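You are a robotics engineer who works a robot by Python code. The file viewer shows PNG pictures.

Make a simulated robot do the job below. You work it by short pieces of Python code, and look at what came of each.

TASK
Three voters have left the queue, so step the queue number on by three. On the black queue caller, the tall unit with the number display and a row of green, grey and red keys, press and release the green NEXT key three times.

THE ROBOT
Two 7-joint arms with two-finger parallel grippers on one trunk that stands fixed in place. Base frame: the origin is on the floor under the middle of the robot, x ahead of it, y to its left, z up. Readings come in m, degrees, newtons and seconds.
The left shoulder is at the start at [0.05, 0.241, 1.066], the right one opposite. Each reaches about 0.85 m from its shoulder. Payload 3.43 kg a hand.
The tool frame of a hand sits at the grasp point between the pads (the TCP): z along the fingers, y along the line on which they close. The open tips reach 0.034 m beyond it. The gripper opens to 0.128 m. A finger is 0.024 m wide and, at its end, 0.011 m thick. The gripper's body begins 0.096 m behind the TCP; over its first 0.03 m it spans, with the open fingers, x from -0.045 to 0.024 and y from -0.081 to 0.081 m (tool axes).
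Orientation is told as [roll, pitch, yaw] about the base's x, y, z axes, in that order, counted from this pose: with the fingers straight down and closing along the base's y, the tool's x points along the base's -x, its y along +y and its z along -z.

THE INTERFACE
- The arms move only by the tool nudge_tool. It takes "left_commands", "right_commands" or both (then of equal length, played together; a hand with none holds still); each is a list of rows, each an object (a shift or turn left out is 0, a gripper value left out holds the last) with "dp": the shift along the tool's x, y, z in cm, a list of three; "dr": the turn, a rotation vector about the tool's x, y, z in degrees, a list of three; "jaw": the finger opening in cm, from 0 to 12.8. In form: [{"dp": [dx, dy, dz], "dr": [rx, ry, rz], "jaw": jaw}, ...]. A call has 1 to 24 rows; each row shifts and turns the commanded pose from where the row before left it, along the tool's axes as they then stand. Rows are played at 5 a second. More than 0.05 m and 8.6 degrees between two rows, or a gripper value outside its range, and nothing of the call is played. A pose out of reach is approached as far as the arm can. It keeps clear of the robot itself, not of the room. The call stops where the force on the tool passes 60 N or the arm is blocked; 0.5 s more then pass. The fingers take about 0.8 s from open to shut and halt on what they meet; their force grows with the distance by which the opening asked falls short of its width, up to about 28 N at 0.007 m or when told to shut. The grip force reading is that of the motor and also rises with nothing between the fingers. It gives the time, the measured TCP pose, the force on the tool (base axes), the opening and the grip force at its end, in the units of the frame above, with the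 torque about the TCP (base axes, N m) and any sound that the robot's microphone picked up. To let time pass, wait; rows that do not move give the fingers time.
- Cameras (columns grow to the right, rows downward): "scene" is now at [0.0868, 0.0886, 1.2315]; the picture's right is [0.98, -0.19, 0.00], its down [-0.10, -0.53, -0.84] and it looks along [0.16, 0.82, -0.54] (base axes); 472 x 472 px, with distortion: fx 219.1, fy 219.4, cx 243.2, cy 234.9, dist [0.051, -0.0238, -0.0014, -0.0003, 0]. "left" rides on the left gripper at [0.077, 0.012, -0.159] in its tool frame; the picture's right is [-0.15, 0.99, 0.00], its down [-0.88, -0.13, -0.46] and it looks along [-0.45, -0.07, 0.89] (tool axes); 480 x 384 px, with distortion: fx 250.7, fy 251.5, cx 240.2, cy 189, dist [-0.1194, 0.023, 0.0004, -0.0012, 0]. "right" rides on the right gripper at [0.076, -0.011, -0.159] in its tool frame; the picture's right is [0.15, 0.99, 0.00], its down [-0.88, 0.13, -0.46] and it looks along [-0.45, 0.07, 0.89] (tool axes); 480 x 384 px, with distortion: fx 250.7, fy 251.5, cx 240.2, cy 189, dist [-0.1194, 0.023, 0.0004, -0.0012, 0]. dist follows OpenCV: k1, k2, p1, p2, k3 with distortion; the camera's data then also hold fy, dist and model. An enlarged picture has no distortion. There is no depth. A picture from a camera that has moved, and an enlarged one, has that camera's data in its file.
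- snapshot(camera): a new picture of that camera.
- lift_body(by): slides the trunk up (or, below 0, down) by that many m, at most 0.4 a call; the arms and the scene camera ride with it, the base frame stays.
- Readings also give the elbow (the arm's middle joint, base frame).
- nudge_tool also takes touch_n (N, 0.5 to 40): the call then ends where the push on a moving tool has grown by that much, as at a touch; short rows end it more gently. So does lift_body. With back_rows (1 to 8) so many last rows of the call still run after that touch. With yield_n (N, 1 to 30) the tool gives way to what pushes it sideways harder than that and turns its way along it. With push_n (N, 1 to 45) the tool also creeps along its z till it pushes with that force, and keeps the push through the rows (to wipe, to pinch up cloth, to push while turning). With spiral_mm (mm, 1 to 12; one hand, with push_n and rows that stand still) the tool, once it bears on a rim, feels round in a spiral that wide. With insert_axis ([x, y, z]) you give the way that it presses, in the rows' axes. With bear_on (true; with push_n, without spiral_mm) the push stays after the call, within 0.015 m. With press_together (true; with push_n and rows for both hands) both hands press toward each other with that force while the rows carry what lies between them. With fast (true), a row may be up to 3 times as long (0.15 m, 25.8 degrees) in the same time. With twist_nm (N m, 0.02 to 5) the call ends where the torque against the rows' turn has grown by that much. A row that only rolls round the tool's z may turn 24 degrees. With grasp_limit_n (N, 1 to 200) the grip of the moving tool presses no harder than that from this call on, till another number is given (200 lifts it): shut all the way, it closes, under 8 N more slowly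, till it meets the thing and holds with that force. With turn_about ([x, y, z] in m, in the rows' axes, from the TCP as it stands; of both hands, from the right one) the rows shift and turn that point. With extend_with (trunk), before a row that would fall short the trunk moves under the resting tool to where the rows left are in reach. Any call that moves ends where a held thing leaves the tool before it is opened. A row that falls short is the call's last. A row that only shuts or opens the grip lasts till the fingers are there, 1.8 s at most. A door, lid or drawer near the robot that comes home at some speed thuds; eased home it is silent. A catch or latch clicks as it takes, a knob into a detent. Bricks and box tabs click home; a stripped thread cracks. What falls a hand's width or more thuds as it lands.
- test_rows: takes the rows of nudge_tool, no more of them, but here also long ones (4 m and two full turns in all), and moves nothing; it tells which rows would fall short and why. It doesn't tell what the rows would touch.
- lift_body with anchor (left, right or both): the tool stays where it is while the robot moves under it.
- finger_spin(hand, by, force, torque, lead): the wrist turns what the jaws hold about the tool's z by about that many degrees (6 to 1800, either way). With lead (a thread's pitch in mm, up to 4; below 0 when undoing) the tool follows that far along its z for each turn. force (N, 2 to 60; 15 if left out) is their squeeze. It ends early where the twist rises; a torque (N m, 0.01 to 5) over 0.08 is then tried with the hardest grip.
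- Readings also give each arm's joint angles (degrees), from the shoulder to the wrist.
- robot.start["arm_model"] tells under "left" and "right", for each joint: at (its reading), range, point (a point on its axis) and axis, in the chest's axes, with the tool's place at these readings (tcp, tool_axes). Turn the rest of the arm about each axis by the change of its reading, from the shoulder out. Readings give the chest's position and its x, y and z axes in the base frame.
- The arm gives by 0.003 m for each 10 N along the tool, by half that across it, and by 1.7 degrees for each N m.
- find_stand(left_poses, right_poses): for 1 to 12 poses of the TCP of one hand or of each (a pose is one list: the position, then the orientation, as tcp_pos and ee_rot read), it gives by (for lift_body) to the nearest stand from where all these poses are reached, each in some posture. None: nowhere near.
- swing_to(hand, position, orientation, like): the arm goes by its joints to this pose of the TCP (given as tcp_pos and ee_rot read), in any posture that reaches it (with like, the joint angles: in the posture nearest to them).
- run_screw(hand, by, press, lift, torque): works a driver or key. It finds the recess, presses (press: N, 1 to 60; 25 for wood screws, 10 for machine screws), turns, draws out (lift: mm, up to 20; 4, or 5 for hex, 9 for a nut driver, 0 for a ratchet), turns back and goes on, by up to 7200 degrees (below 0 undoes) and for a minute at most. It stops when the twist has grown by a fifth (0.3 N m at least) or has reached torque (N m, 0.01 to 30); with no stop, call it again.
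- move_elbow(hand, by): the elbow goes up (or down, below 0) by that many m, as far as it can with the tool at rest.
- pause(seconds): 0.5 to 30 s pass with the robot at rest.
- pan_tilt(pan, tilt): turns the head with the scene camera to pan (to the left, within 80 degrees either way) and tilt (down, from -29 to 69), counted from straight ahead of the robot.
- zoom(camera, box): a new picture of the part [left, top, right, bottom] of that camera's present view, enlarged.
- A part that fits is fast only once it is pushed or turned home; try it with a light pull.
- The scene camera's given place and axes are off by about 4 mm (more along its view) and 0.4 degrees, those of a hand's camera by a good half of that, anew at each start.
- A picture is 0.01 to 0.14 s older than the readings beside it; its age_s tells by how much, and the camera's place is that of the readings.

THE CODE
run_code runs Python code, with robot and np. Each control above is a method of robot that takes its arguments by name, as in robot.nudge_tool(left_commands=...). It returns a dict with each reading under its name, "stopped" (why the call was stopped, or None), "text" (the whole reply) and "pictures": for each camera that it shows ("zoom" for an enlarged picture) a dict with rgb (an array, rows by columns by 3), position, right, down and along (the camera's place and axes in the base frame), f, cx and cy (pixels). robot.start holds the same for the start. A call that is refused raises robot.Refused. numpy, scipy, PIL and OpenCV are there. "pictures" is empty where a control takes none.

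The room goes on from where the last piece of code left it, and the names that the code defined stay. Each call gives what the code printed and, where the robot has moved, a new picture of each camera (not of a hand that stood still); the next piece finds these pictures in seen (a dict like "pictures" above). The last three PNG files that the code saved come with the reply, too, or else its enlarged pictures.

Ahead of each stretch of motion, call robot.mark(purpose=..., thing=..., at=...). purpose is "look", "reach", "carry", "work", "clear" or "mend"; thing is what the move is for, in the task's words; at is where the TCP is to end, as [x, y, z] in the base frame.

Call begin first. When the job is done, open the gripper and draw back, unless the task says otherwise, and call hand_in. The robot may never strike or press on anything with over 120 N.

Request:
begin()

```text
The code runs in /workdir/runs/start0.
clock: 0.0
left_tcp_pos: [0.1383, 0.5061, 1.0811]
left_ee_rot: [0.0, 0.0, 0.0]
left_force: [-0.5, -0.2, 0.6]
left_moment: [0.03, -0.03, -0.04]
left_grip_width: 0.1282
left_finger_force: 0.2
left_joint angles: [128.8, -1.7, 62.6, 111.6, 43.5, 96.8, 57.4]
left_elbow: [0.2857, 0.2469, 1.2668]
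right_tcp_pos: [0.3683, 0.0591, 1.0781]
right_ee_rot: [0.0, 0.0, 0.1]
right_force: [0.2, -0.3, 0.1]
right_moment: [0.02, -0.01, 0.0]
right_grip_width: 0.128
right_finger_force: 0.0
right_joint angles: [112.9, -1.4, -70.4, 77.2, -70.2, 112.3, -93.5]
right_elbow: [0.3341, -0.2131, 1.1935]
trunk travel left (down, up): [-0.238, 0.163]
chest position: [-0.001, 0.0002, 1.0669]
chest axes: [[1.0, 0.0, 0.0], [0.0, 1.0, 0.0], [0.0, 0.0, 1.0]]
head pan, tilt: [79.2, 32.9]
at 0 s; pictures: scene, right, left
```

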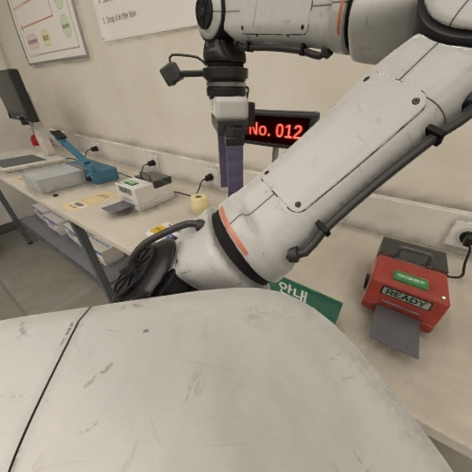

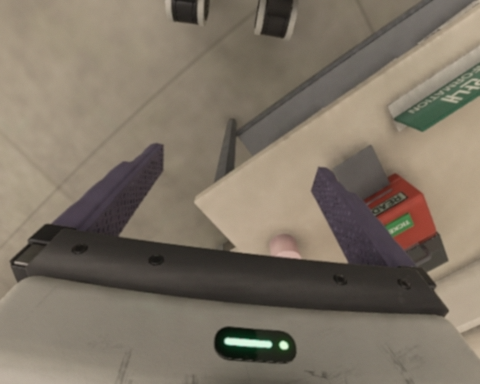

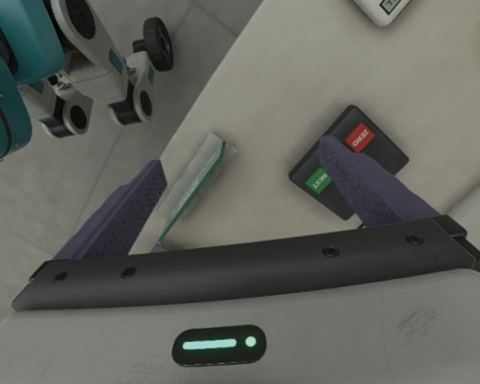

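```python
print(robot.start.keys())
for k,v in robot.start['pictures'].items():
    print(k,{a:(b if a!='rgb' else b.shape) for a,b in v.items()})
print(robot.start['arm_model'])
z1=robot.zoom(camera='left',box=[270,90,430,230])
z2=robot.zoom(camera='scene',box=[190,80,350,240])
for z in (z1,z2):
    print({a:(b if a!='rgb' else b.shape) for a,b in z['pictures']['zoom'].items()})
```

```text
dict_keys(['stopped', 'text', 'clock', 'left_tcp_pos', 'left_ee_rot', 'left_force', 'left_moment', 'left_grip_width', 'left_finger_force', 'left_joint angles', 'left_elbow', 'right_tcp_pos', 'right_ee_rot', 'right_force', 'right_moment', 'right_grip_width', 'right_finger_force', 'right_joint angles', 'right_elbow', 'trunk travel left (down, up)', 'chest position', 'chest axes', 'head pan, tilt', 'pictures', 'arm_model'])
scene {'position': array([0.0868, 0.0886, 1.2315]), 'right': array([ 0.9824, -0.1869,  0.    ]), 'down': array([-0.1016, -0.5342, -0.8392]), 'along': array([ 0.1568,  0.8244, -0.5438]), 'f': 219.1, 'cx': 243.2, 'cy': 234.9, 'fy': 219.4, 'dist': array([ 0.051 , -0.0238, -0.0014, -0.0003,  0.    ]), 'model': 'radial', 'age_s': 0.029, 'rgb': (472, 472, 3)}
right {'position': array([0.2915, 0.0476, 1.238 ]), 'right': array([-0.1464,  0.9892,  0.0015]), 'down': array([0.8806, 0.1296, 0.4557]), 'along': array([ 0.4506,  0.068 , -0.8901]), 'f': 250.7, 'cx': 240.2, 'cy': 189.0, 'fy': 251.5, 'dist': array([-0.1194,  0.023 ,  0.0004, -0.0012,  0.    ]), 'model': 'radial', 'age_s': 0.035, 'rgb': (384, 480, 3)}
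left {'position': array([0.0619, 0.519 , 1.2398]), 'right': array([ 0.1437,  0.9896, -0.0016]), 'down': array([ 0.8808, -0.1271,  0.4562]), 'along': array([ 0.4513, -0.067 , -0.8899]), 'f': 250.7, 'cx': 240.2, 'cy': 189.0, 'fy': 251.5, 'dist': array([-0.1194,  0.023 ,  0.0004, -0.0012,  0.    ]), 'model': 'radial', 'age_s': 0.022, 'rgb': (384, 480, 3)}
{'left': {'at': [128.8, -1.74, 62.61, 111.57, 43.48, 96.81, 57.39], 'range': [[-66.0, 170.0], [-23.0, 147.0], [-147.0, 147.0], [2.0, 144.0], [-164.0, 164.0], [-115.0, 115.0], [-172.0, 172.0]], 'point': [[0.05, 0.1768, 0.0], [0.05, 0.2412, 0.0], [0.1224, 0.2383, 0.0582], [0.2861, 0.2495, 0.2017], [0.2473, 0.3357, 0.2275], [0.1382, 0.5064, 0.2517], [0.1382, 0.5064, 0.1967]], 'axis': [[0.0, -1.0, 0.0], [-0.6266, 0.0, 0.7793], [-0.779, 0.0304, -0.6263], [-0.5673, -0.4598, 0.6832], [0.535, -0.8365, -0.1188], [-0.8424, -0.5388, 0.0], [0.0001, -0.0002, 1.0]], 'slides': [False, False, False, False, False, False, False], 'tcp': [0.1381, 0.5064, 0.0157], 'tool_axes': [[-1.0, 0.0001, 0.0001], [0.0001, 1.0, 0.0002], [-0.0001, 0.0002, -1.0]]}, 'right': {'at': [112.94, -1.38, -70.35, 77.15, -70.24, 112.29, -93.48], 'range': [[-66.0, 170.0], [-23.0, 147.0], [-147.0, 147.0], [2.0, 144.0], [-164.0, 164.0], [-115.0, 115.0], [-172.0, 172.0]], 'point': [[0.05, -0.1767, 0.0], [0.05, -0.2411, 0.0], [0.1356, -0.2389, 0.0362], [0.3324, -0.2148, 0.1268], [0.3564, -0.1299, 0.1695], [0.3679, 0.0584, 0.247], [0.368, 0.0585, 0.192]], 'axis': [[0.0, -1.0, 0.0], [0.3898, 0.0, -0.9209], [0.9206, 0.0241, 0.3897], [-0.3596, -0.3361, 0.8705], [0.0565, 0.9233, 0.3799], [-0.9981, 0.0613, -0.0004], [0.0004, 0.0006, -1.0]], 'slides': [False, False, False, False, False, False, False], 'tcp': [0.3681, 0.0586, 0.011], 'tool_axes': [[-1.0, 0.0006, -0.0004], [0.0006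, 1.0, 0.0006], [0.0004, 0.0006, -1.0]]}}
{'position': array([0.0619, 0.519 , 1.2398]), 'right': array([ 0.1437,  0.9896, -0.0016]), 'down': array([ 0.8808, -0.1271,  0.4562]), 'along': array([ 0.4513, -0.067 , -0.8899]), 'f': 631.1, 'cx': -60.5, 'cy': 272.9, 'age_s': 0.022, 'rgb': (384, 480, 3)}
{'position': array([0.0868, 0.0886, 1.2315]), 'right': array([ 0.9824, -0.1869,  0.    ]), 'down': array([-0.1016, -0.5342, -0.8392]), 'along': array([ 0.1568,  0.8244, -0.5438]), 'f': 651.5, 'cx': 157.7, 'cy': 453.2, 'age_s': 0.029, 'rgb': (472, 472, 3)}
at 0 s; pictures: 002_zoom.png, 003_zoom.png
```

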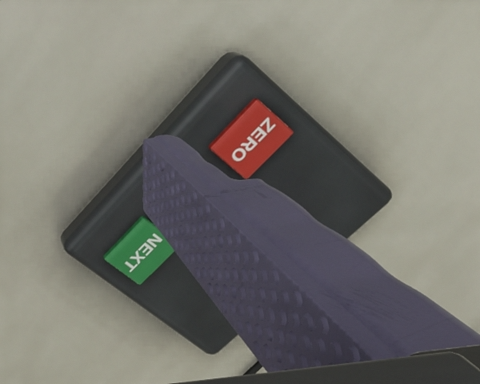

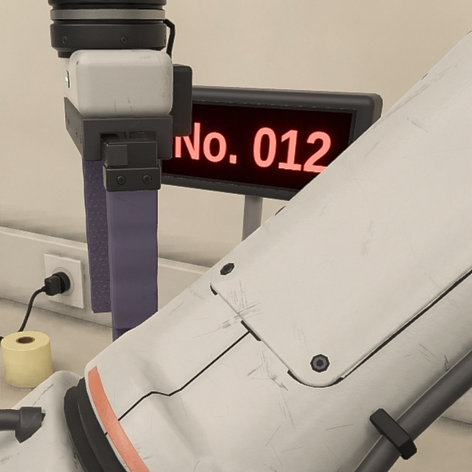

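```python
import cv2
from PIL import Image
def ray(p,u,v):
    K=np.array([[p['f'],0,p['cx']],[0,p.get('fy',p['f']),p['cy']],[0,0,1]])
    d=np.array(p.get('dist',np.zeros(5)),float)
    x,y=cv2.undistortPoints(np.array([[[u,v]]],float),K,d)[0,0]
    r=x*p['right']+y*p['down']+p['along']
    return np.array(p['position']),r/np.linalg.norm(r)
def onz(p,u,v,z):
    o,r=ray(p,u,v); return o+r*(z-o[2])/r[2]
def tri(*rs):
    A=np.zeros((3,3));b=np.zeros(3)
    for o,r in rs:
        M=np.eye(3)-np.outer(r,r);A+=M;b+=M@o
    X=np.linalg.solve(A,b)
    return X,[float(np.linalg.norm(np.cross(X-o,r))) for o,r in rs]
def proj(p,X):
    d=np.array(X)-p['position']; c=np.array([d@p['right'],d@p['down'],d@p['along']])
    K=np.array([[p['f'],0,p['cx']],[0,p.get('fy',p['f']),p['cy']],[0,0,1]])
    return cv2.projectPoints(c[None],np.zeros(3),np.zeros(3),K,np.array(p.get('dist',np.zeros(5)),float))[0][0,0]
def Z(cam,box): return robot.zoom(camera=cam,box=box)['pictures']['zoom']
L0=z1['pictures']['zoom']; S0=z2['pictures']['zoom']
a=Z('scene',[250,220,470,440]); b=Z('right',[300,40,480,260]); c=Z('left',[130,110,290,260])
```

```text
at 0 s; pictures: 004_zoom.png, 005_zoom.png, 006_zoom.png
```

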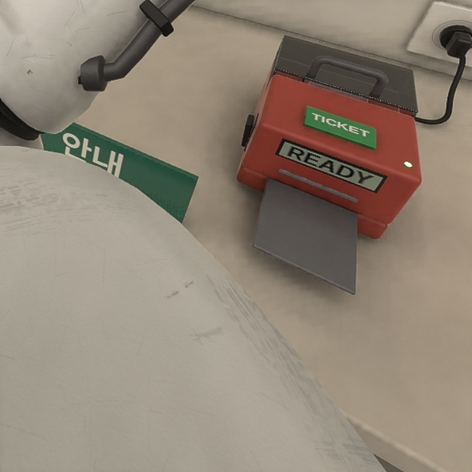

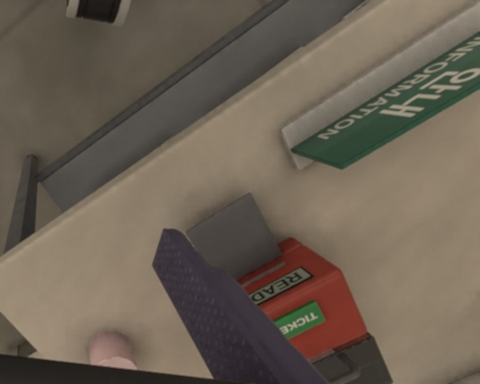

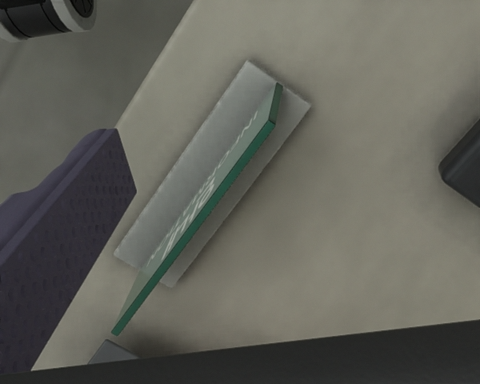

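```python
print('sign top corner',tri(ray(a,197,178),ray(b,342,167),ray(c,115,334)))
print('tray corner',tri(ray(a,254,246),ray(b,250,194),ray(c,106,340)))
print('sign base front corner',tri(ray(b,281,130),ray(c,113,254)))
print('sign base back corner',tri(ray(b,298,169),ray(c,172,288)))
print('ticket key corner',tri(ray(a,304,125),ray(b,316,302)))
for z in (0.74,0.78,0.80,0.82,0.84):
    print(z,'green',[onz(L0,*q,z).round(3)[:2] for q in [(105,259),(139,284)]],'red',[onz(L0,*q,z).round(3)[:2] for q in [(212,148),(258,99),(293,131),(246,178)]],'base',[onz(L0,*q,z).round(3)[:2] for q in [(62,241),(233,52),(393,198),(213,354)]])
d=Z('scene',[0,120,240,290]); e=Z('left',[320,0,480,128]); f=Z('scene',[235,100,325,170])
```

```text
sign top corner (array([0.32911966, 0.33340504, 0.885577  ]), [0.002528345013506185, 0.002820995026243338, 0.0032616932187006513])
tray corner (array([0.3780645 , 0.29369295, 0.82773936]), [0.002683374638566982, 0.0032926799323713756, 0.003960013239649934])
sign base front corner (array([0.31047033, 0.31208667, 0.80187677]), [0.0033560481849979973, 0.003356048184998049])
sign base back corner (array([0.34950245, 0.35101069, 0.80096034]), [0.0017358875542928982, 0.0017358875542930101])
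ticket key corner (array([0.47299248, 0.37545356, 0.888579  ]), [2.5870122806581227e-05, 2.5870122806617832e-05])
0.74 green [array([0.323, 0.627]), array([0.352, 0.657])] red [array([0.235, 0.715]), array([0.2  , 0.749]), array([0.23 , 0.779]), array([0.264, 0.744])] base [array([0.3  , 0.591]), array([0.162, 0.727]), array([0.3  , 0.868]), array([0.438, 0.727])]
0.78 green [array([0.302, 0.619]), array([0.329, 0.646])] red [array([0.221, 0.7  ]), array([0.189, 0.73 ]), array([0.216, 0.758]), array([0.248, 0.726])] base [array([0.281, 0.585]), array([0.154, 0.711]), array([0.281, 0.84 ]), array([0.408, 0.71 ])]
0.8 green [array([0.291, 0.614]), array([0.317, 0.64 ])] red [array([0.214, 0.692]), array([0.184, 0.721]), array([0.21 , 0.747]), array([0.24 , 0.717])] base [array([0.271, 0.582]), array([0.15 , 0.702]), array([0.271, 0.826]), array([0.393, 0.702])]
0.82 green [array([0.281, 0.61 ]), array([0.306, 0.635])] red [array([0.207, 0.684]), array([0.178, 0.712]), array([0.203, 0.737]), array([0.232, 0.708])] base [array([0.262, 0.579]), array([0.146, 0.694]), array([0.262, 0.812]), array([0.378, 0.693])]
0.84 green [array([0.27 , 0.606]), array([0.294, 0.629])] red [array([0.2  , 0.676]), array([0.172, 0.703]), array([0.196, 0.727]), array([0.224, 0.699])] base [array([0.252, 0.577]), array([0.142, 0.686]), array([0.252, 0.798]), array([0.363, 0.685])]
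at 0 s; pictures: 007_zoom.png, 008_zoom.png, 009_zoom.png
```

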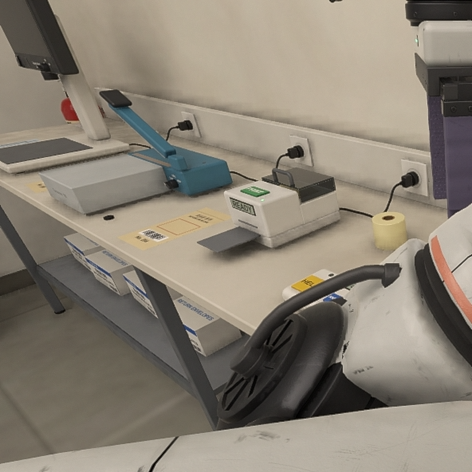

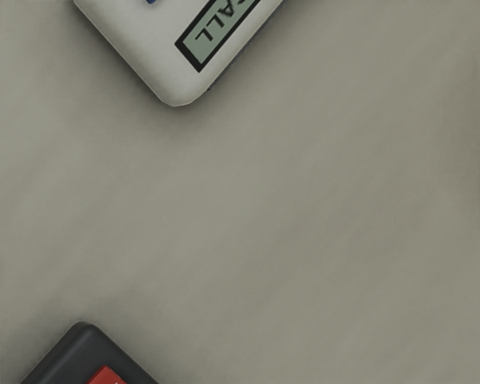

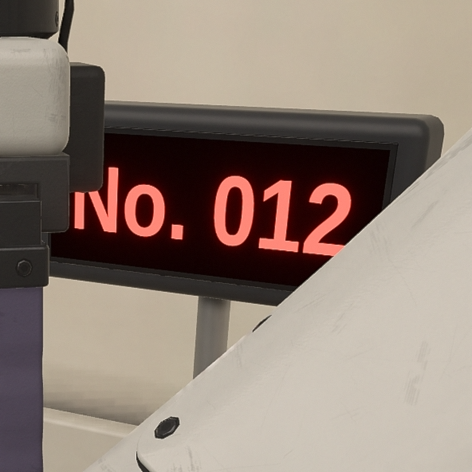

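```python
from scipy.spatial.transform import Rotation as R
nb=np.array([1,1,0])/2**.5; rw=np.array([1,-1,0])/2**.5
cen=np.array([0.2523,0.6865,0.84])
o,r=ray(f,211,330); t=((cen-o)@rw)/(r@rw); pole=o+r*t; print('pole',pole,(pole-cen)@nb)
for off in (0.03,0.045):
  for q in [(432,116),(105,104),(290,305),(55,278)]:
    o,r=ray(f,*q); t=((cen+nb*off-o)@nb)/(r@nb); X=o+r*t; print(off,q,X.round(3),round((X-cen)@rw,3))
key=np.array([0.27,0.63,0.845]); print('key',(key-cen)@nb,(key-cen)@rw)
R0=np.diag([-1.,1,-1])
def Rt(e): return R.from_euler('xyz',e,degrees=True).as_matrix()@R0
def rows_to(p0,e0,p1,e1,n,jaw=None,jaw0=None,ease=True):
    A=Rt(e0);B=Rt(e1);rv=R.from_matrix(A.T@B).as_rotvec()
    s=np.linspace(0,1,n+1)
    if ease: s=0.5*s+0.5*(3*s**2-2*s**3)
    rows=[]
    for i in range(n):
        Ri=A@R.from_rotvec(rv*s[i]).as_matrix()
        row={'dp':(Ri.T@(np.array(p1)-np.array(p0))*(s[i+1]-s[i])*100).tolist(),'dr':np.degrees(rv*(s[i+1]-s[i])).tolist()}
        if jaw is not None: row['jaw']=float(jaw if jaw0 is None else max(0,jaw0+(jaw-jaw0)*min(1,(i+1)/(n-2))))
        rows.append(row)
    return rows
st=robot.start
P1=np.array([0.262,0.622,0.955]);E1=[0,0,45]
rows=rows_to(st['left_tcp_pos'],st['left_ee_rot'],P1,E1,10,jaw=0,jaw0=12.8)
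print(robot.test_rows(left_commands=rows)['text'])
```

```text
pole [0.30803357 0.74223357 1.07640313] 0.07881916723671166
0.03 (432, 116) [0.36  0.621 1.191] 0.122
0.03 (105, 104) [0.242 0.739 1.189] -0.044
0.03 (290, 305) [0.32  0.661 1.106] 0.066
0.03 (55, 278) [0.221 0.76  1.104] -0.074
0.045 (432, 116) [0.367 0.635 1.19 ] 0.118
0.045 (105, 104) [0.246 0.756 1.188] -0.053
0.045 (290, 305) [0.327 0.676 1.103] 0.06
0.045 (55, 278) [0.225 0.778 1.101] -0.084
key -0.027435743110038043 0.05246732316404181
every row is in reach
at 0 s; pictures: scene
```

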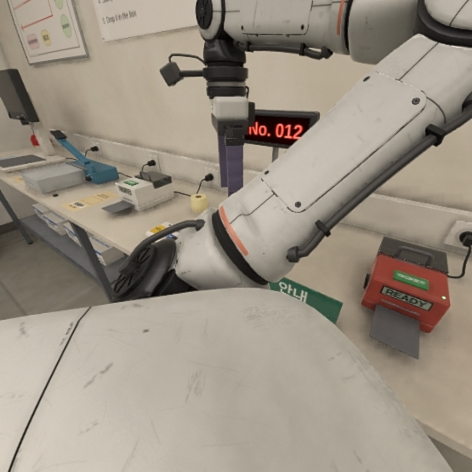

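```python
E1=[0,-20,45]
tipoff=np.array([0.006,0,0.034])
P1=np.array([0.268,0.631,0.845+0.055])-Rt(E1)@tipoff
print(P1,Rt(E1))
rows=rows_to(st['left_tcp_pos'],st['left_ee_rot'],P1,E1,10,jaw=0,jaw0=12.8)
t=robot.test_rows(left_commands=rows)['text'];print(t)
if 'every row is in reach' in t:
    robot.mark(purpose='reach',thing='green NEXT key',at=P1.tolist())
    r1=robot.nudge_tool(left_commands=rows)
    print(r1['text'])
```

```text
[0.26376406 0.62676406 0.93400167] [[-6.64463024e-01 -7.07106781e-01  2.41844763e-01]
 [-6.64463024e-01  7.07106781e-01  2.41844763e-01]
 [-3.42020143e-01 -2.77555756e-17 -9.39692621e-01]]
every row is in reach
clock: 2.5
left_tcp_pos: [0.2624, 0.6259, 0.9356]
left_ee_rot: [0.0, -20.0, 45.2]
left_force: [-0.4, 0.0, 0.1]
left_moment: [-0.04, 0.01, -0.01]
left_grip_width: 0.0001
left_finger_force: 22.0
left_joint angles: [110.7, 6.8, 84.5, 111.9, 89.4, 79.8, 103.7]
left_elbow: [0.3346, 0.2978, 1.1726]
right_tcp_pos: [0.3683, 0.059, 1.0782]
right_ee_rot: [0.0, 0.0, 0.1]
right_force: [-0.1, 0.1, 0.2]
right_moment: [0.03, 0.02, 0.0]
right_grip_width: 0.128
right_finger_force: 0.1
right_joint angles: [113.0, -1.4, -70.3, 77.1, -70.2, 112.3, -93.5]
right_elbow: [0.3341, -0.2131, 1.1935]
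left joints allow a turn about the tool's z of: [280.0, -60.0]
trunk travel left (down, up): [-0.238, 0.163]
chest position: [-0.001, 0.0001, 1.0668]
chest axes: [[1.0, 0.0, 0.0], [0.0, 1.0, 0.0001], [0.0, -0.0001, 1.0]]
head pan, tilt: [79.2, 32.9]
at 2 s; pictures: scene, left
```

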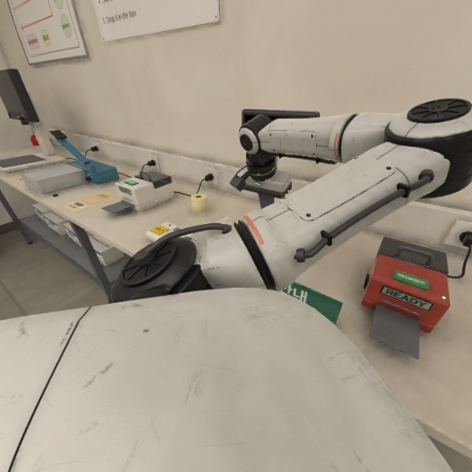

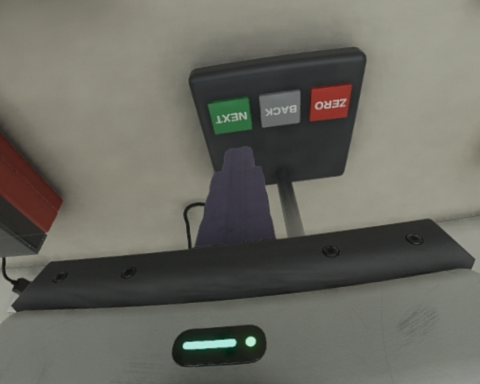

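```python
L1=Z('left',[180,40,380,200]); L1b=Z('left',[185,90,285,170]); S1=Z('scene',[220,90,340,210])
```

```text
at 2 s; pictures: 015_zoom.png, 016_zoom.png, 017_zoom.png
```

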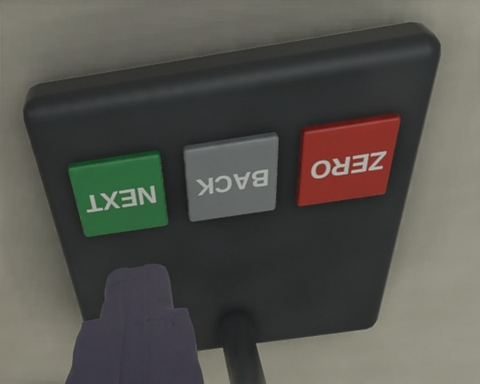

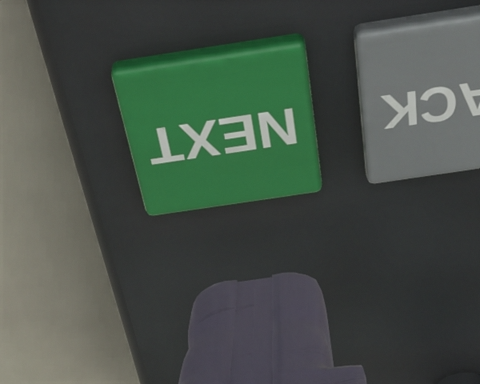

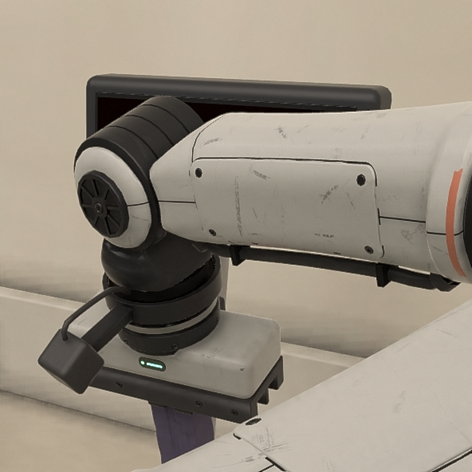

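```python
print('green back-right',tri(ray(L0,139,284),ray(L1b,148,214)))
print('green front-right',tri(ray(L0,106,260),ray(L1b,112,72)))
print('red back-left',tri(ray(L0,293,131),ray(L1,386,194)))
print('red back-right',tri(ray(L0,246,178),ray(L1,298,205)))
print('red front-left',tri(ray(L0,258,99),ray(L1,400,119)))
print('red front-right',tri(ray(L0,212,148),ray(L1,302,132)))
for z in (0.835,0.84,0.845,0.85):
    cs=np.array([onz(L1b,*q,z) for q in [(112,72),(305,45),(322,191),(148,214)]])
    print(z,cs.mean(0).round(4),np.linalg.norm(cs-np.roll(cs,1,0),axis=1).round(4), onz(L1,233,181,z).round(4))
print('pole',onz(L1,237,325,0.838))
Rn=Rt(r1['left_ee_rot']);pn=np.array(r1['left_tcp_pos'])
for x in (-0.012,0,0.006,0.012):
    print(x,[proj(L1b,pn+Rn@np.array([x,y,0.034])).round() for y in (-0.011,0,0.011)])
```

```text
green back-right (array([0.34753971, 0.6547412 , 0.74816987]), [0.0002175532844333514, 0.0002175532844333388])
green front-right (array([0.31246304, 0.62162101, 0.75646998]), [0.003589140317488795, 0.0035891403174888393])
red back-left (array([0.20197368, 0.73625395, 0.81981934]), [0.0011565965551224321, 0.001156596555122515])
red back-right (array([0.2343254 , 0.71153884, 0.81075629]), [0.001481429544086011, 0.0014814295440860599])
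red front-left (array([0.17655632, 0.71048517, 0.81952207]), [0.0021221020941945027, 0.0021221020941946146])
red front-right (array([0.20845314, 0.6857092 , 0.80946039]), [0.0028775876668110534, 0.002877587666811078])
0.835 [0.2711 0.6252 0.835 ] [0.0346 0.0394 0.0347 0.0393] [0.2354 0.6608 0.835 ]
0.84 [0.2688 0.6234 0.84  ] [0.0339 0.0385 0.0339 0.0384] [0.2339 0.6581 0.84  ]
0.845 [0.2665 0.6215 0.845 ] [0.0331 0.0377 0.0331 0.0375] [0.2324 0.6555 0.845 ]
0.85 [0.2641 0.6197 0.85  ] [0.0323 0.0368 0.0323 0.0366] [0.2308 0.6528 0.85  ]
pole [0.29604935 0.72211893 0.838     ]
-0.012 [array([225., 435.]), array([285., 427.]), array([345., 419.])]
0 [array([214., 374.]), array([275., 366.]), array([337., 357.])]
0.006 [array([208., 343.]), array([270., 334.]), array([333., 325.])]
0.012 [array([202., 310.]), array([265., 301.]), array([329., 292.])]
at 2 s; pictures: none, as the robot has not moved
```

```python
print({k:v for k,v in L1.items() if k!='rgb'})
print({k:v for k,v in seen['left'].items() if k!='rgb'})
def ortho(p,z,c=(0.262,0.695),half=0.11,n=550):
    s=np.linspace(-half,half,n)
    U,V=np.meshgrid(s,-s)
    X=np.array([c[0],c[1],z])+U[...,None]*rw+V[...,None]*nb
    d=X-p['position']; w=d@p['along']
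    u=p['f']*(d@p['right'])/w+p['cx']; v=p['f']*(d@p['down'])/w+p['cy']
    return cv2.remap(p['rgb'],u.astype('f4'),v.astype('f4'),cv2.INTER_CUBIC)
o0=ortho(L0,0.82);o1=ortho(L1,0.82)
Image.fromarray(np.hstack([o0,o1])).save('ortho.png')
```

```text
{'position': array([0.1668, 0.5429, 1.0579]), 'right': array([-0.6046,  0.7949,  0.0513]), 'down': array([0.5661, 0.3835, 0.7297]), 'along': array([ 0.5603,  0.4702, -0.6819]), 'f': 555.7, 'cx': 140.9, 'cy': 358.6, 'age_s': 0.024}
{'position': array([0.1668, 0.5429, 1.0579]), 'right': array([-0.6046,  0.7949,  0.0513]), 'down': array([0.5661, 0.3835, 0.7297]), 'along': array([ 0.5603,  0.4702, -0.6819]), 'f': 250.7, 'cx': 240.2, 'cy': 189.0, 'fy': 251.5, 'dist': array([-0.1194,  0.023 ,  0.0004, -0.0012,  0.    ]), 'model': 'radial', 'age_s': 0.024}
at 2 s; pictures: ortho.png
```

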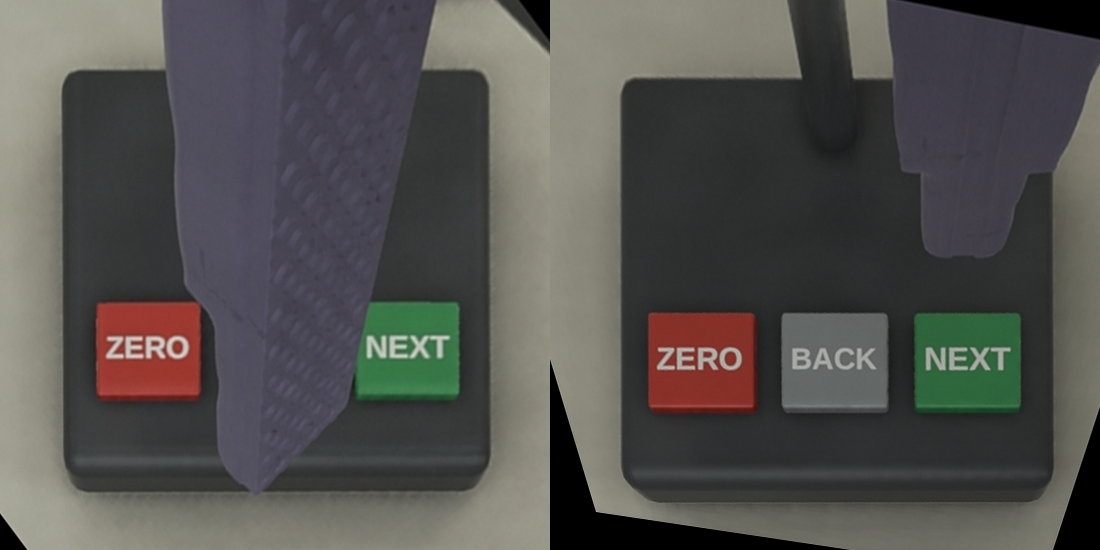

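```python
tipoff=np.array([0.009,0,0.034])
P2=np.array([0.274,0.631,0.851])-Rt(E1)@tipoff
robot.mark(purpose='reach',thing='green NEXT key',at=P2.tolist())
r2=robot.nudge_tool(left_commands=rows_to(P1,E1,P2,E1,4))
print(P2);print(r2['text'])
L2=Z('left',[170,60,420,260]); S2=Z('scene',[220,90,340,210])
Image.fromarray(np.hstack([ortho(L0,0.83),ortho(L1,0.83),ortho(L2,0.83)])).save('ortho.png')
Image.fromarray(L2['rgb']).save('l2.png');Image.fromarray(S2['rgb']).save('s2.png')
```

```text
[0.27175745 0.62875745 0.88602773]
clock: 3.7
left_tcp_pos: [0.2729, 0.6277, 0.8876]
left_ee_rot: [0.0, -20.0, 45.0]
left_force: [-0.4, -0.7, -0.1]
left_moment: [0.03, 0.06, -0.01]
left_grip_width: 0.0001
left_finger_force: 21.2
left_joint angles: [106.6, 7.7, 91.3, 112.6, 95.9, 75.6, 101.9]
left_elbow: [0.3401, 0.3014, 1.1531]
right_tcp_pos: [0.3684, 0.0592, 1.0781]
right_ee_rot: [0.0, 0.0, 0.1]
right_force: [-0.7, 0.6, -0.1]
right_moment: [0.0, -0.04, 0.01]
right_grip_width: 0.128
right_finger_force: 0.0
right_joint angles: [113.0, -1.4, -70.3, 77.1, -70.2, 112.3, -93.5]
right_elbow: [0.3341, -0.2131, 1.1935]
left joints allow a turn about the tool's z of: [280.0, -70.0]
trunk travel left (down, up): [-0.238, 0.163]
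chest position: [-0.001, 0.0003, 1.0668]
chest axes: [[1.0, 0.0, 0.0], [0.0, 1.0, -0.0001], [0.0, 0.0001, 1.0]]
head pan, tilt: [79.2, 32.9]
at 4 s; pictures: scene, left, ortho.png, l2.png, s2.png
```

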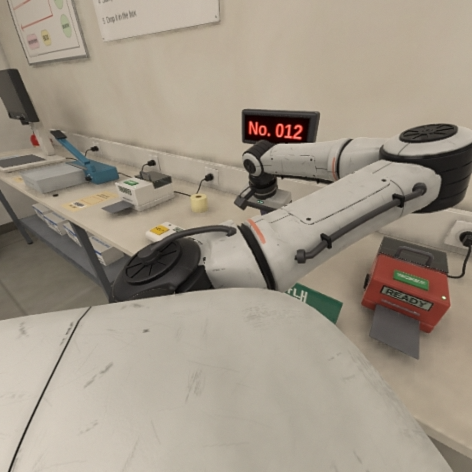

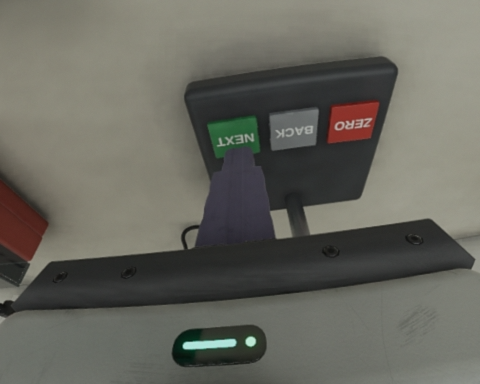

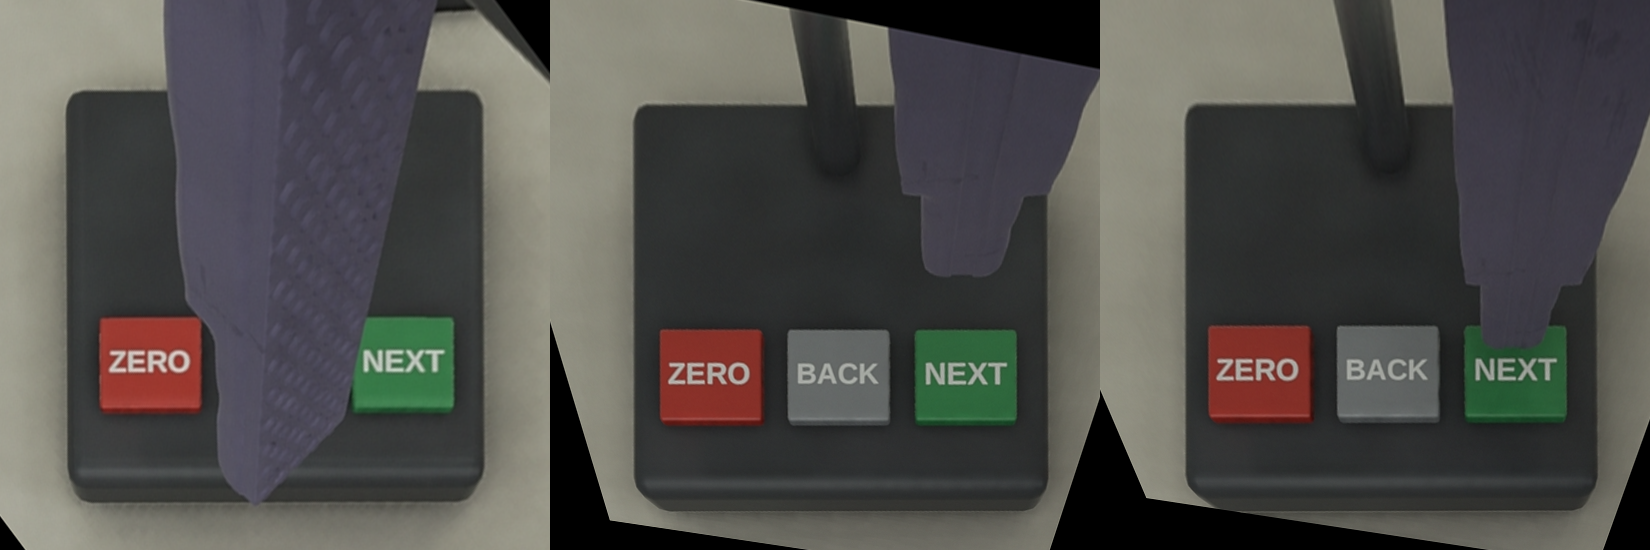

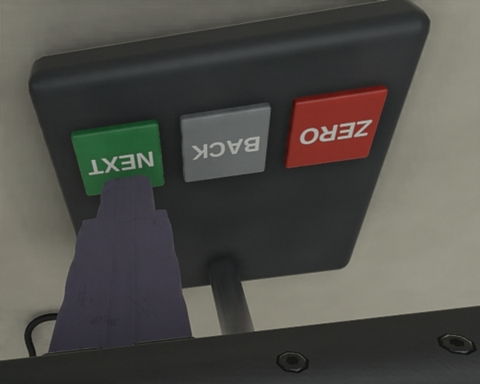

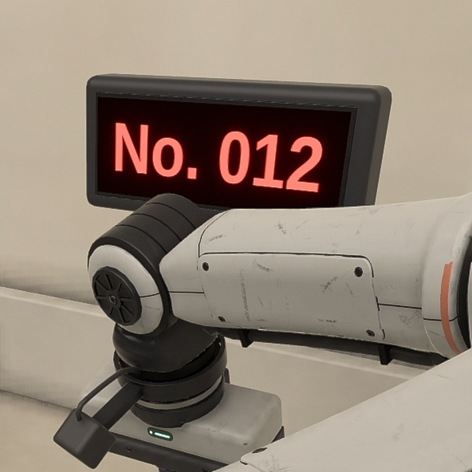

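```python
A=Rt(E1)
def row(d): return {'dp':(A.T@np.array(d,float)*100).tolist()}
rows=[row(np.array([0,0,-0.0047])+nb*0.0013)]*3+[row([0,0,-0.002])]*12+[row([0,0,0.008])]*2
robot.mark(purpose='work',thing='green NEXT key',at=(P2+nb*0.004+[0,0,-0.025]).tolist())
r3=robot.nudge_tool(left_commands=rows,touch_n=6,back_rows=2)
print(r3['text'])
L3=Z('left',[170,60,420,260]); S3=Z('scene',[220,90,340,210])
```

```text
clock: 6.5
left_tcp_pos: [0.274, 0.6314, 0.8857]
left_ee_rot: [0.0, -20.3, 45.0]
left_force: [0.5, 0.6, -0.9]
left_moment: [-0.02, 0.01, -0.03]
left_grip_width: 0.0001
left_finger_force: 21.4
left_joint angles: [106.4, 8.0, 91.6, 112.1, 96.4, 75.4, 102.0]
left_elbow: [0.3417, 0.3032, 1.1495]
right_tcp_pos: [0.3683, 0.059, 1.0782]
right_ee_rot: [0.0, 0.0, 0.1]
right_force: [-0.1, -0.1, 0.7]
right_moment: [-0.02, 0.0, -0.02]
right_grip_width: 0.128
right_finger_force: 0.1
right_joint angles: [113.0, -1.4, -70.3, 77.1, -70.2, 112.3, -93.5]
right_elbow: [0.3341, -0.2131, 1.1935]
left joints allow a turn about the tool's z of: [290.0, -70.0]
a touch in row 8; it went on from row 16
trunk travel left (down, up): [-0.238, 0.163]
chest position: [-0.001, 0.0002, 1.0667]
chest axes: [[1.0, 0.0, 0.0001], [0.0, 1.0, 0.0001], [-0.0001, -0.0001, 1.0]]
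head pan, tilt: [79.2, 32.9]
heard: click
at 6 s; pictures: scene, 023_zoom.png, 024_zoom.png
```

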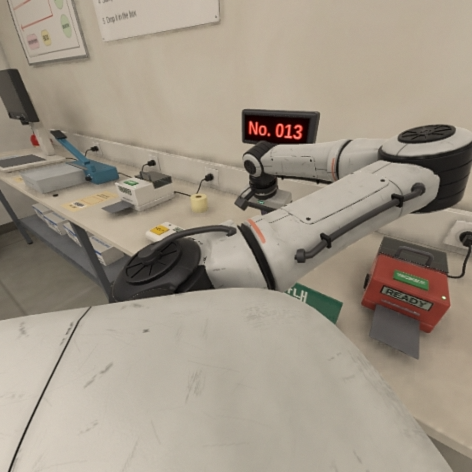

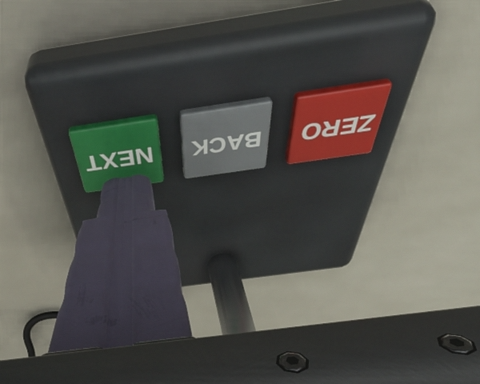

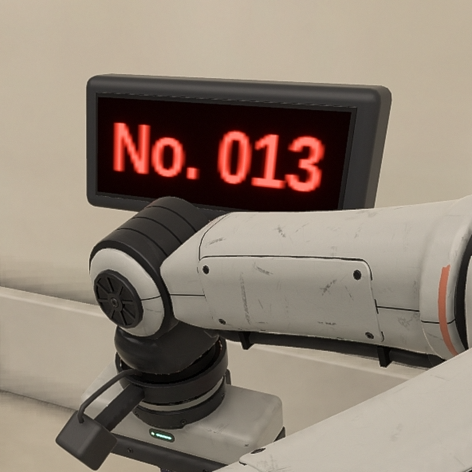

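```python
rows=[row([0,0,-0.005])]*2+[row([0,0,-0.002])]*10+[row([0,0,0.008])]*2
robot.mark(purpose='work',thing='green NEXT key',at=[0.274,0.6314,0.868])
r4=robot.nudge_tool(left_commands=rows,touch_n=6,back_rows=2)
print(r4['text'])
L4=Z('left',[170,60,420,260]); S4=Z('scene',[220,90,340,210])
```

```text
clock: 9.3
left_tcp_pos: [0.274, 0.6315, 0.8858]
left_ee_rot: [0.0, -20.3, 45.0]
left_force: [0.1, 1.2, 0.0]
left_moment: [0.01, 0.03, -0.02]
left_grip_width: 0.0001
left_finger_force: 21.8
left_joint angles: [106.5, 8.0, 91.6, 112.1, 96.4, 75.4, 102.0]
left_elbow: [0.3417, 0.3032, 1.1495]
right_tcp_pos: [0.3683, 0.059, 1.0782]
right_ee_rot: [0.0, 0.0, 0.1]
right_force: [0.5, 0.7, -0.1]
right_moment: [0.01, -0.03, -0.01]
right_grip_width: 0.128
right_finger_force: 0.0
right_joint angles: [113.0, -1.4, -70.3, 77.1, -70.2, 112.3, -93.5]
right_elbow: [0.3341, -0.2131, 1.1935]
left joints allow a turn about the tool's z of: [290.0, -70.0]
a touch in row 8; it went on from row 13
trunk travel left (down, up): [-0.238, 0.163]
chest position: [-0.001, 0.0002, 1.0667]
chest axes: [[1.0, 0.0, 0.0001], [0.0, 1.0, 0.0001], [-0.0001, -0.0001, 1.0]]
head pan, tilt: [79.2, 32.9]
heard: click
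at 9 s; pictures: scene, 027_zoom.png, 028_zoom.png
```

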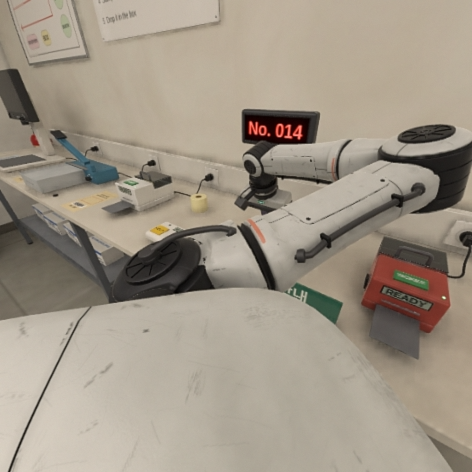

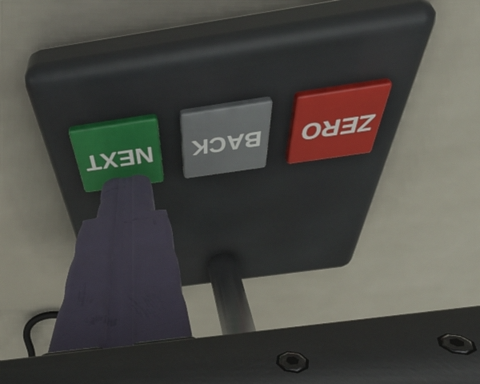

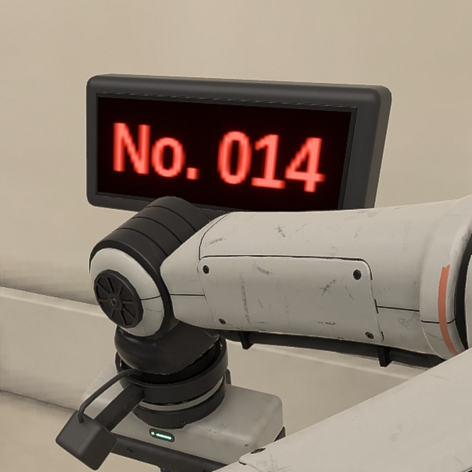

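```python
robot.mark(purpose='work',thing='green NEXT key',at=[0.274,0.6314,0.868])
r5=robot.nudge_tool(left_commands=rows,touch_n=6,back_rows=2)
print(r5['text'])
L5=Z('left',[170,60,420,260]); S5=Z('scene',[220,90,340,210])
P5=np.array(r5['left_tcp_pos']);E5=r5['left_ee_rot']
P6=np.array([0.19,0.57,1.04]);E6=[0,-10,45]
back=rows_to(P5,E5,P6,E6,7,jaw=12.8,jaw0=0)
print(robot.test_rows(left_commands=back)['text'])
print([proj(seen['scene'],P6-Rt(E6)[:,2]*d).round() for d in (0,0.1,0.16,0.236)])
```

```text
clock: 12.0
left_tcp_pos: [0.2738, 0.631, 0.8855]
left_ee_rot: [0.0, -20.3, 45.0]
left_force: [-0.3, 0.3, -0.4]
left_moment: [-0.01, -0.01, -0.02]
left_grip_width: 0.0001
left_finger_force: 21.8
left_joint angles: [106.4, 8.0, 91.6, 112.3, 96.4, 75.4, 101.9]
left_elbow: [0.3417, 0.3032, 1.1495]
right_tcp_pos: [0.3683, 0.059, 1.0783]
right_ee_rot: [0.0, 0.0, 0.1]
right_force: [-0.1, 0.2, 0.5]
right_moment: [0.0, 0.03, -0.01]
right_grip_width: 0.128
right_finger_force: 0.1
right_joint angles: [113.0, -1.4, -70.3, 77.1, -70.2, 112.3, -93.5]
right_elbow: [0.3341, -0.2131, 1.1935]
left joints allow a turn about the tool's z of: [290.0, -70.0]
a touch in row 8; it went on from row 13
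trunk travel left (down, up): [-0.238, 0.163]
chest position: [-0.0011, 0.0001, 1.0667]
chest axes: [[1.0, 0.0, 0.0001], [0.0, 1.0, 0.0001], [-0.0001, -0.0001, 1.0]]
head pan, tilt: [79.2, 32.9]
heard: click
every row is in reach
[array([248., 189.]), array([244., 146.]), array([241., 112.]), array([236.,  59.])]
at 12 s; pictures: scene, 031_zoom.png, 032_zoom.png
```

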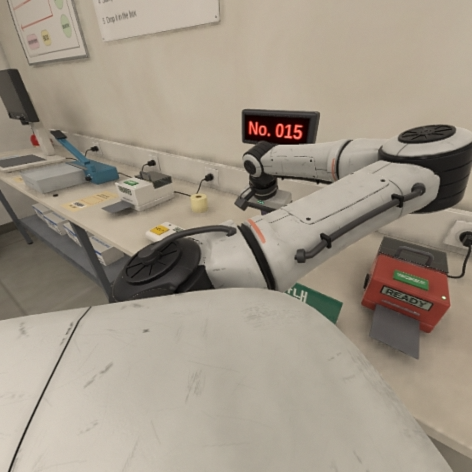

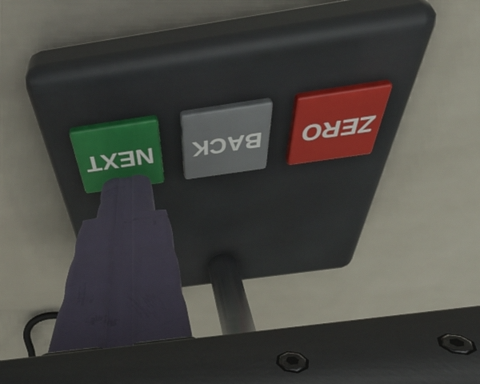

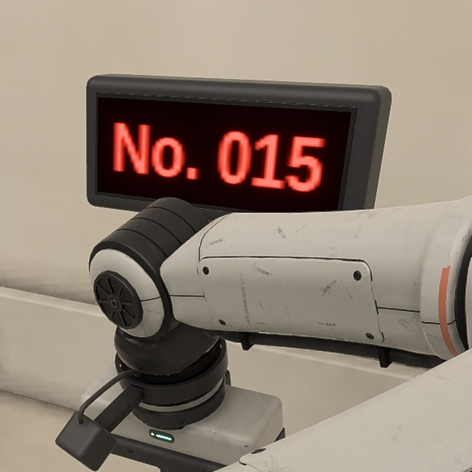

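```python
P6=np.array([0.165,0.555,1.055]);E6=[0,-10,45]
back=rows_to(P5,E5,P6,E6,7)
for rw_,j in zip(back,[0,2,5,8,11,12.8,12.8]): rw_['jaw']=j
t=robot.test_rows(left_commands=back)['text'];print(t)
if 'every row is in reach' in t:
    robot.mark(purpose='clear',thing='green NEXT key',at=P6.tolist())
    r6=robot.nudge_tool(left_commands=back);print(r6['text'])
    S6=Z('scene',[220,90,340,210])
```

```text
every row is in reach
clock: 13.9
left_tcp_pos: [0.1665, 0.556, 1.0572]
left_ee_rot: [-0.2, -9.9, 45.1]
left_force: [-0.1, -0.6, 0.3]
left_moment: [-0.04, 0.01, -0.02]
left_grip_width: 0.1279
left_finger_force: 0.0
left_joint angles: [121.7, 4.9, 62.0, 112.2, 61.1, 96.6, 98.4]
left_elbow: [0.3059, 0.2857, 1.2374]
right_tcp_pos: [0.3684, 0.0591, 1.0781]
right_ee_rot: [0.0, 0.0, 0.1]
right_force: [-0.3, 0.8, -0.1]
right_moment: [0.03, -0.01, -0.02]
right_grip_width: 0.128
right_finger_force: 0.0
right_joint angles: [113.0, -1.4, -70.3, 77.1, -70.2, 112.3, -93.5]
right_elbow: [0.3341, -0.2131, 1.1935]
left joints allow a turn about the tool's z of: [310.0, -80.0]
trunk travel left (down, up): [-0.238, 0.163]
chest position: [-0.0009, 0.0002, 1.0667]
chest axes: [[1.0, 0.0, -0.0001], [0.0, 1.0, 0.0], [0.0001, 0.0, 1.0]]
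head pan, tilt: [79.2, 32.9]
at 14 s; pictures: scene, left, 037_zoom.png
```

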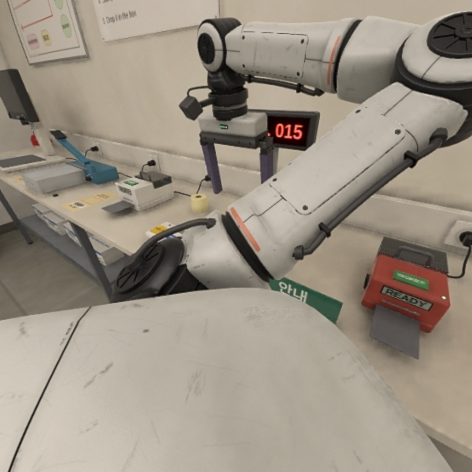

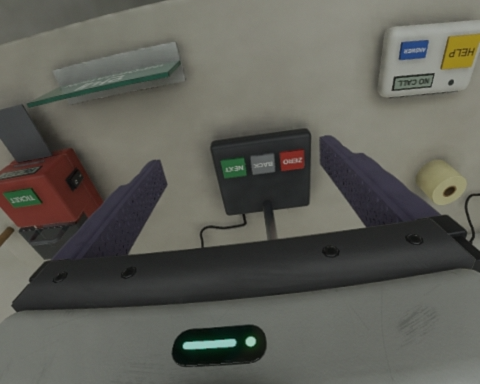

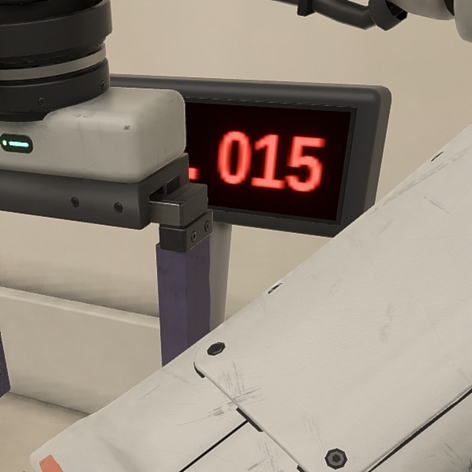

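Request:
hand_in()

```text
Handed in.
```

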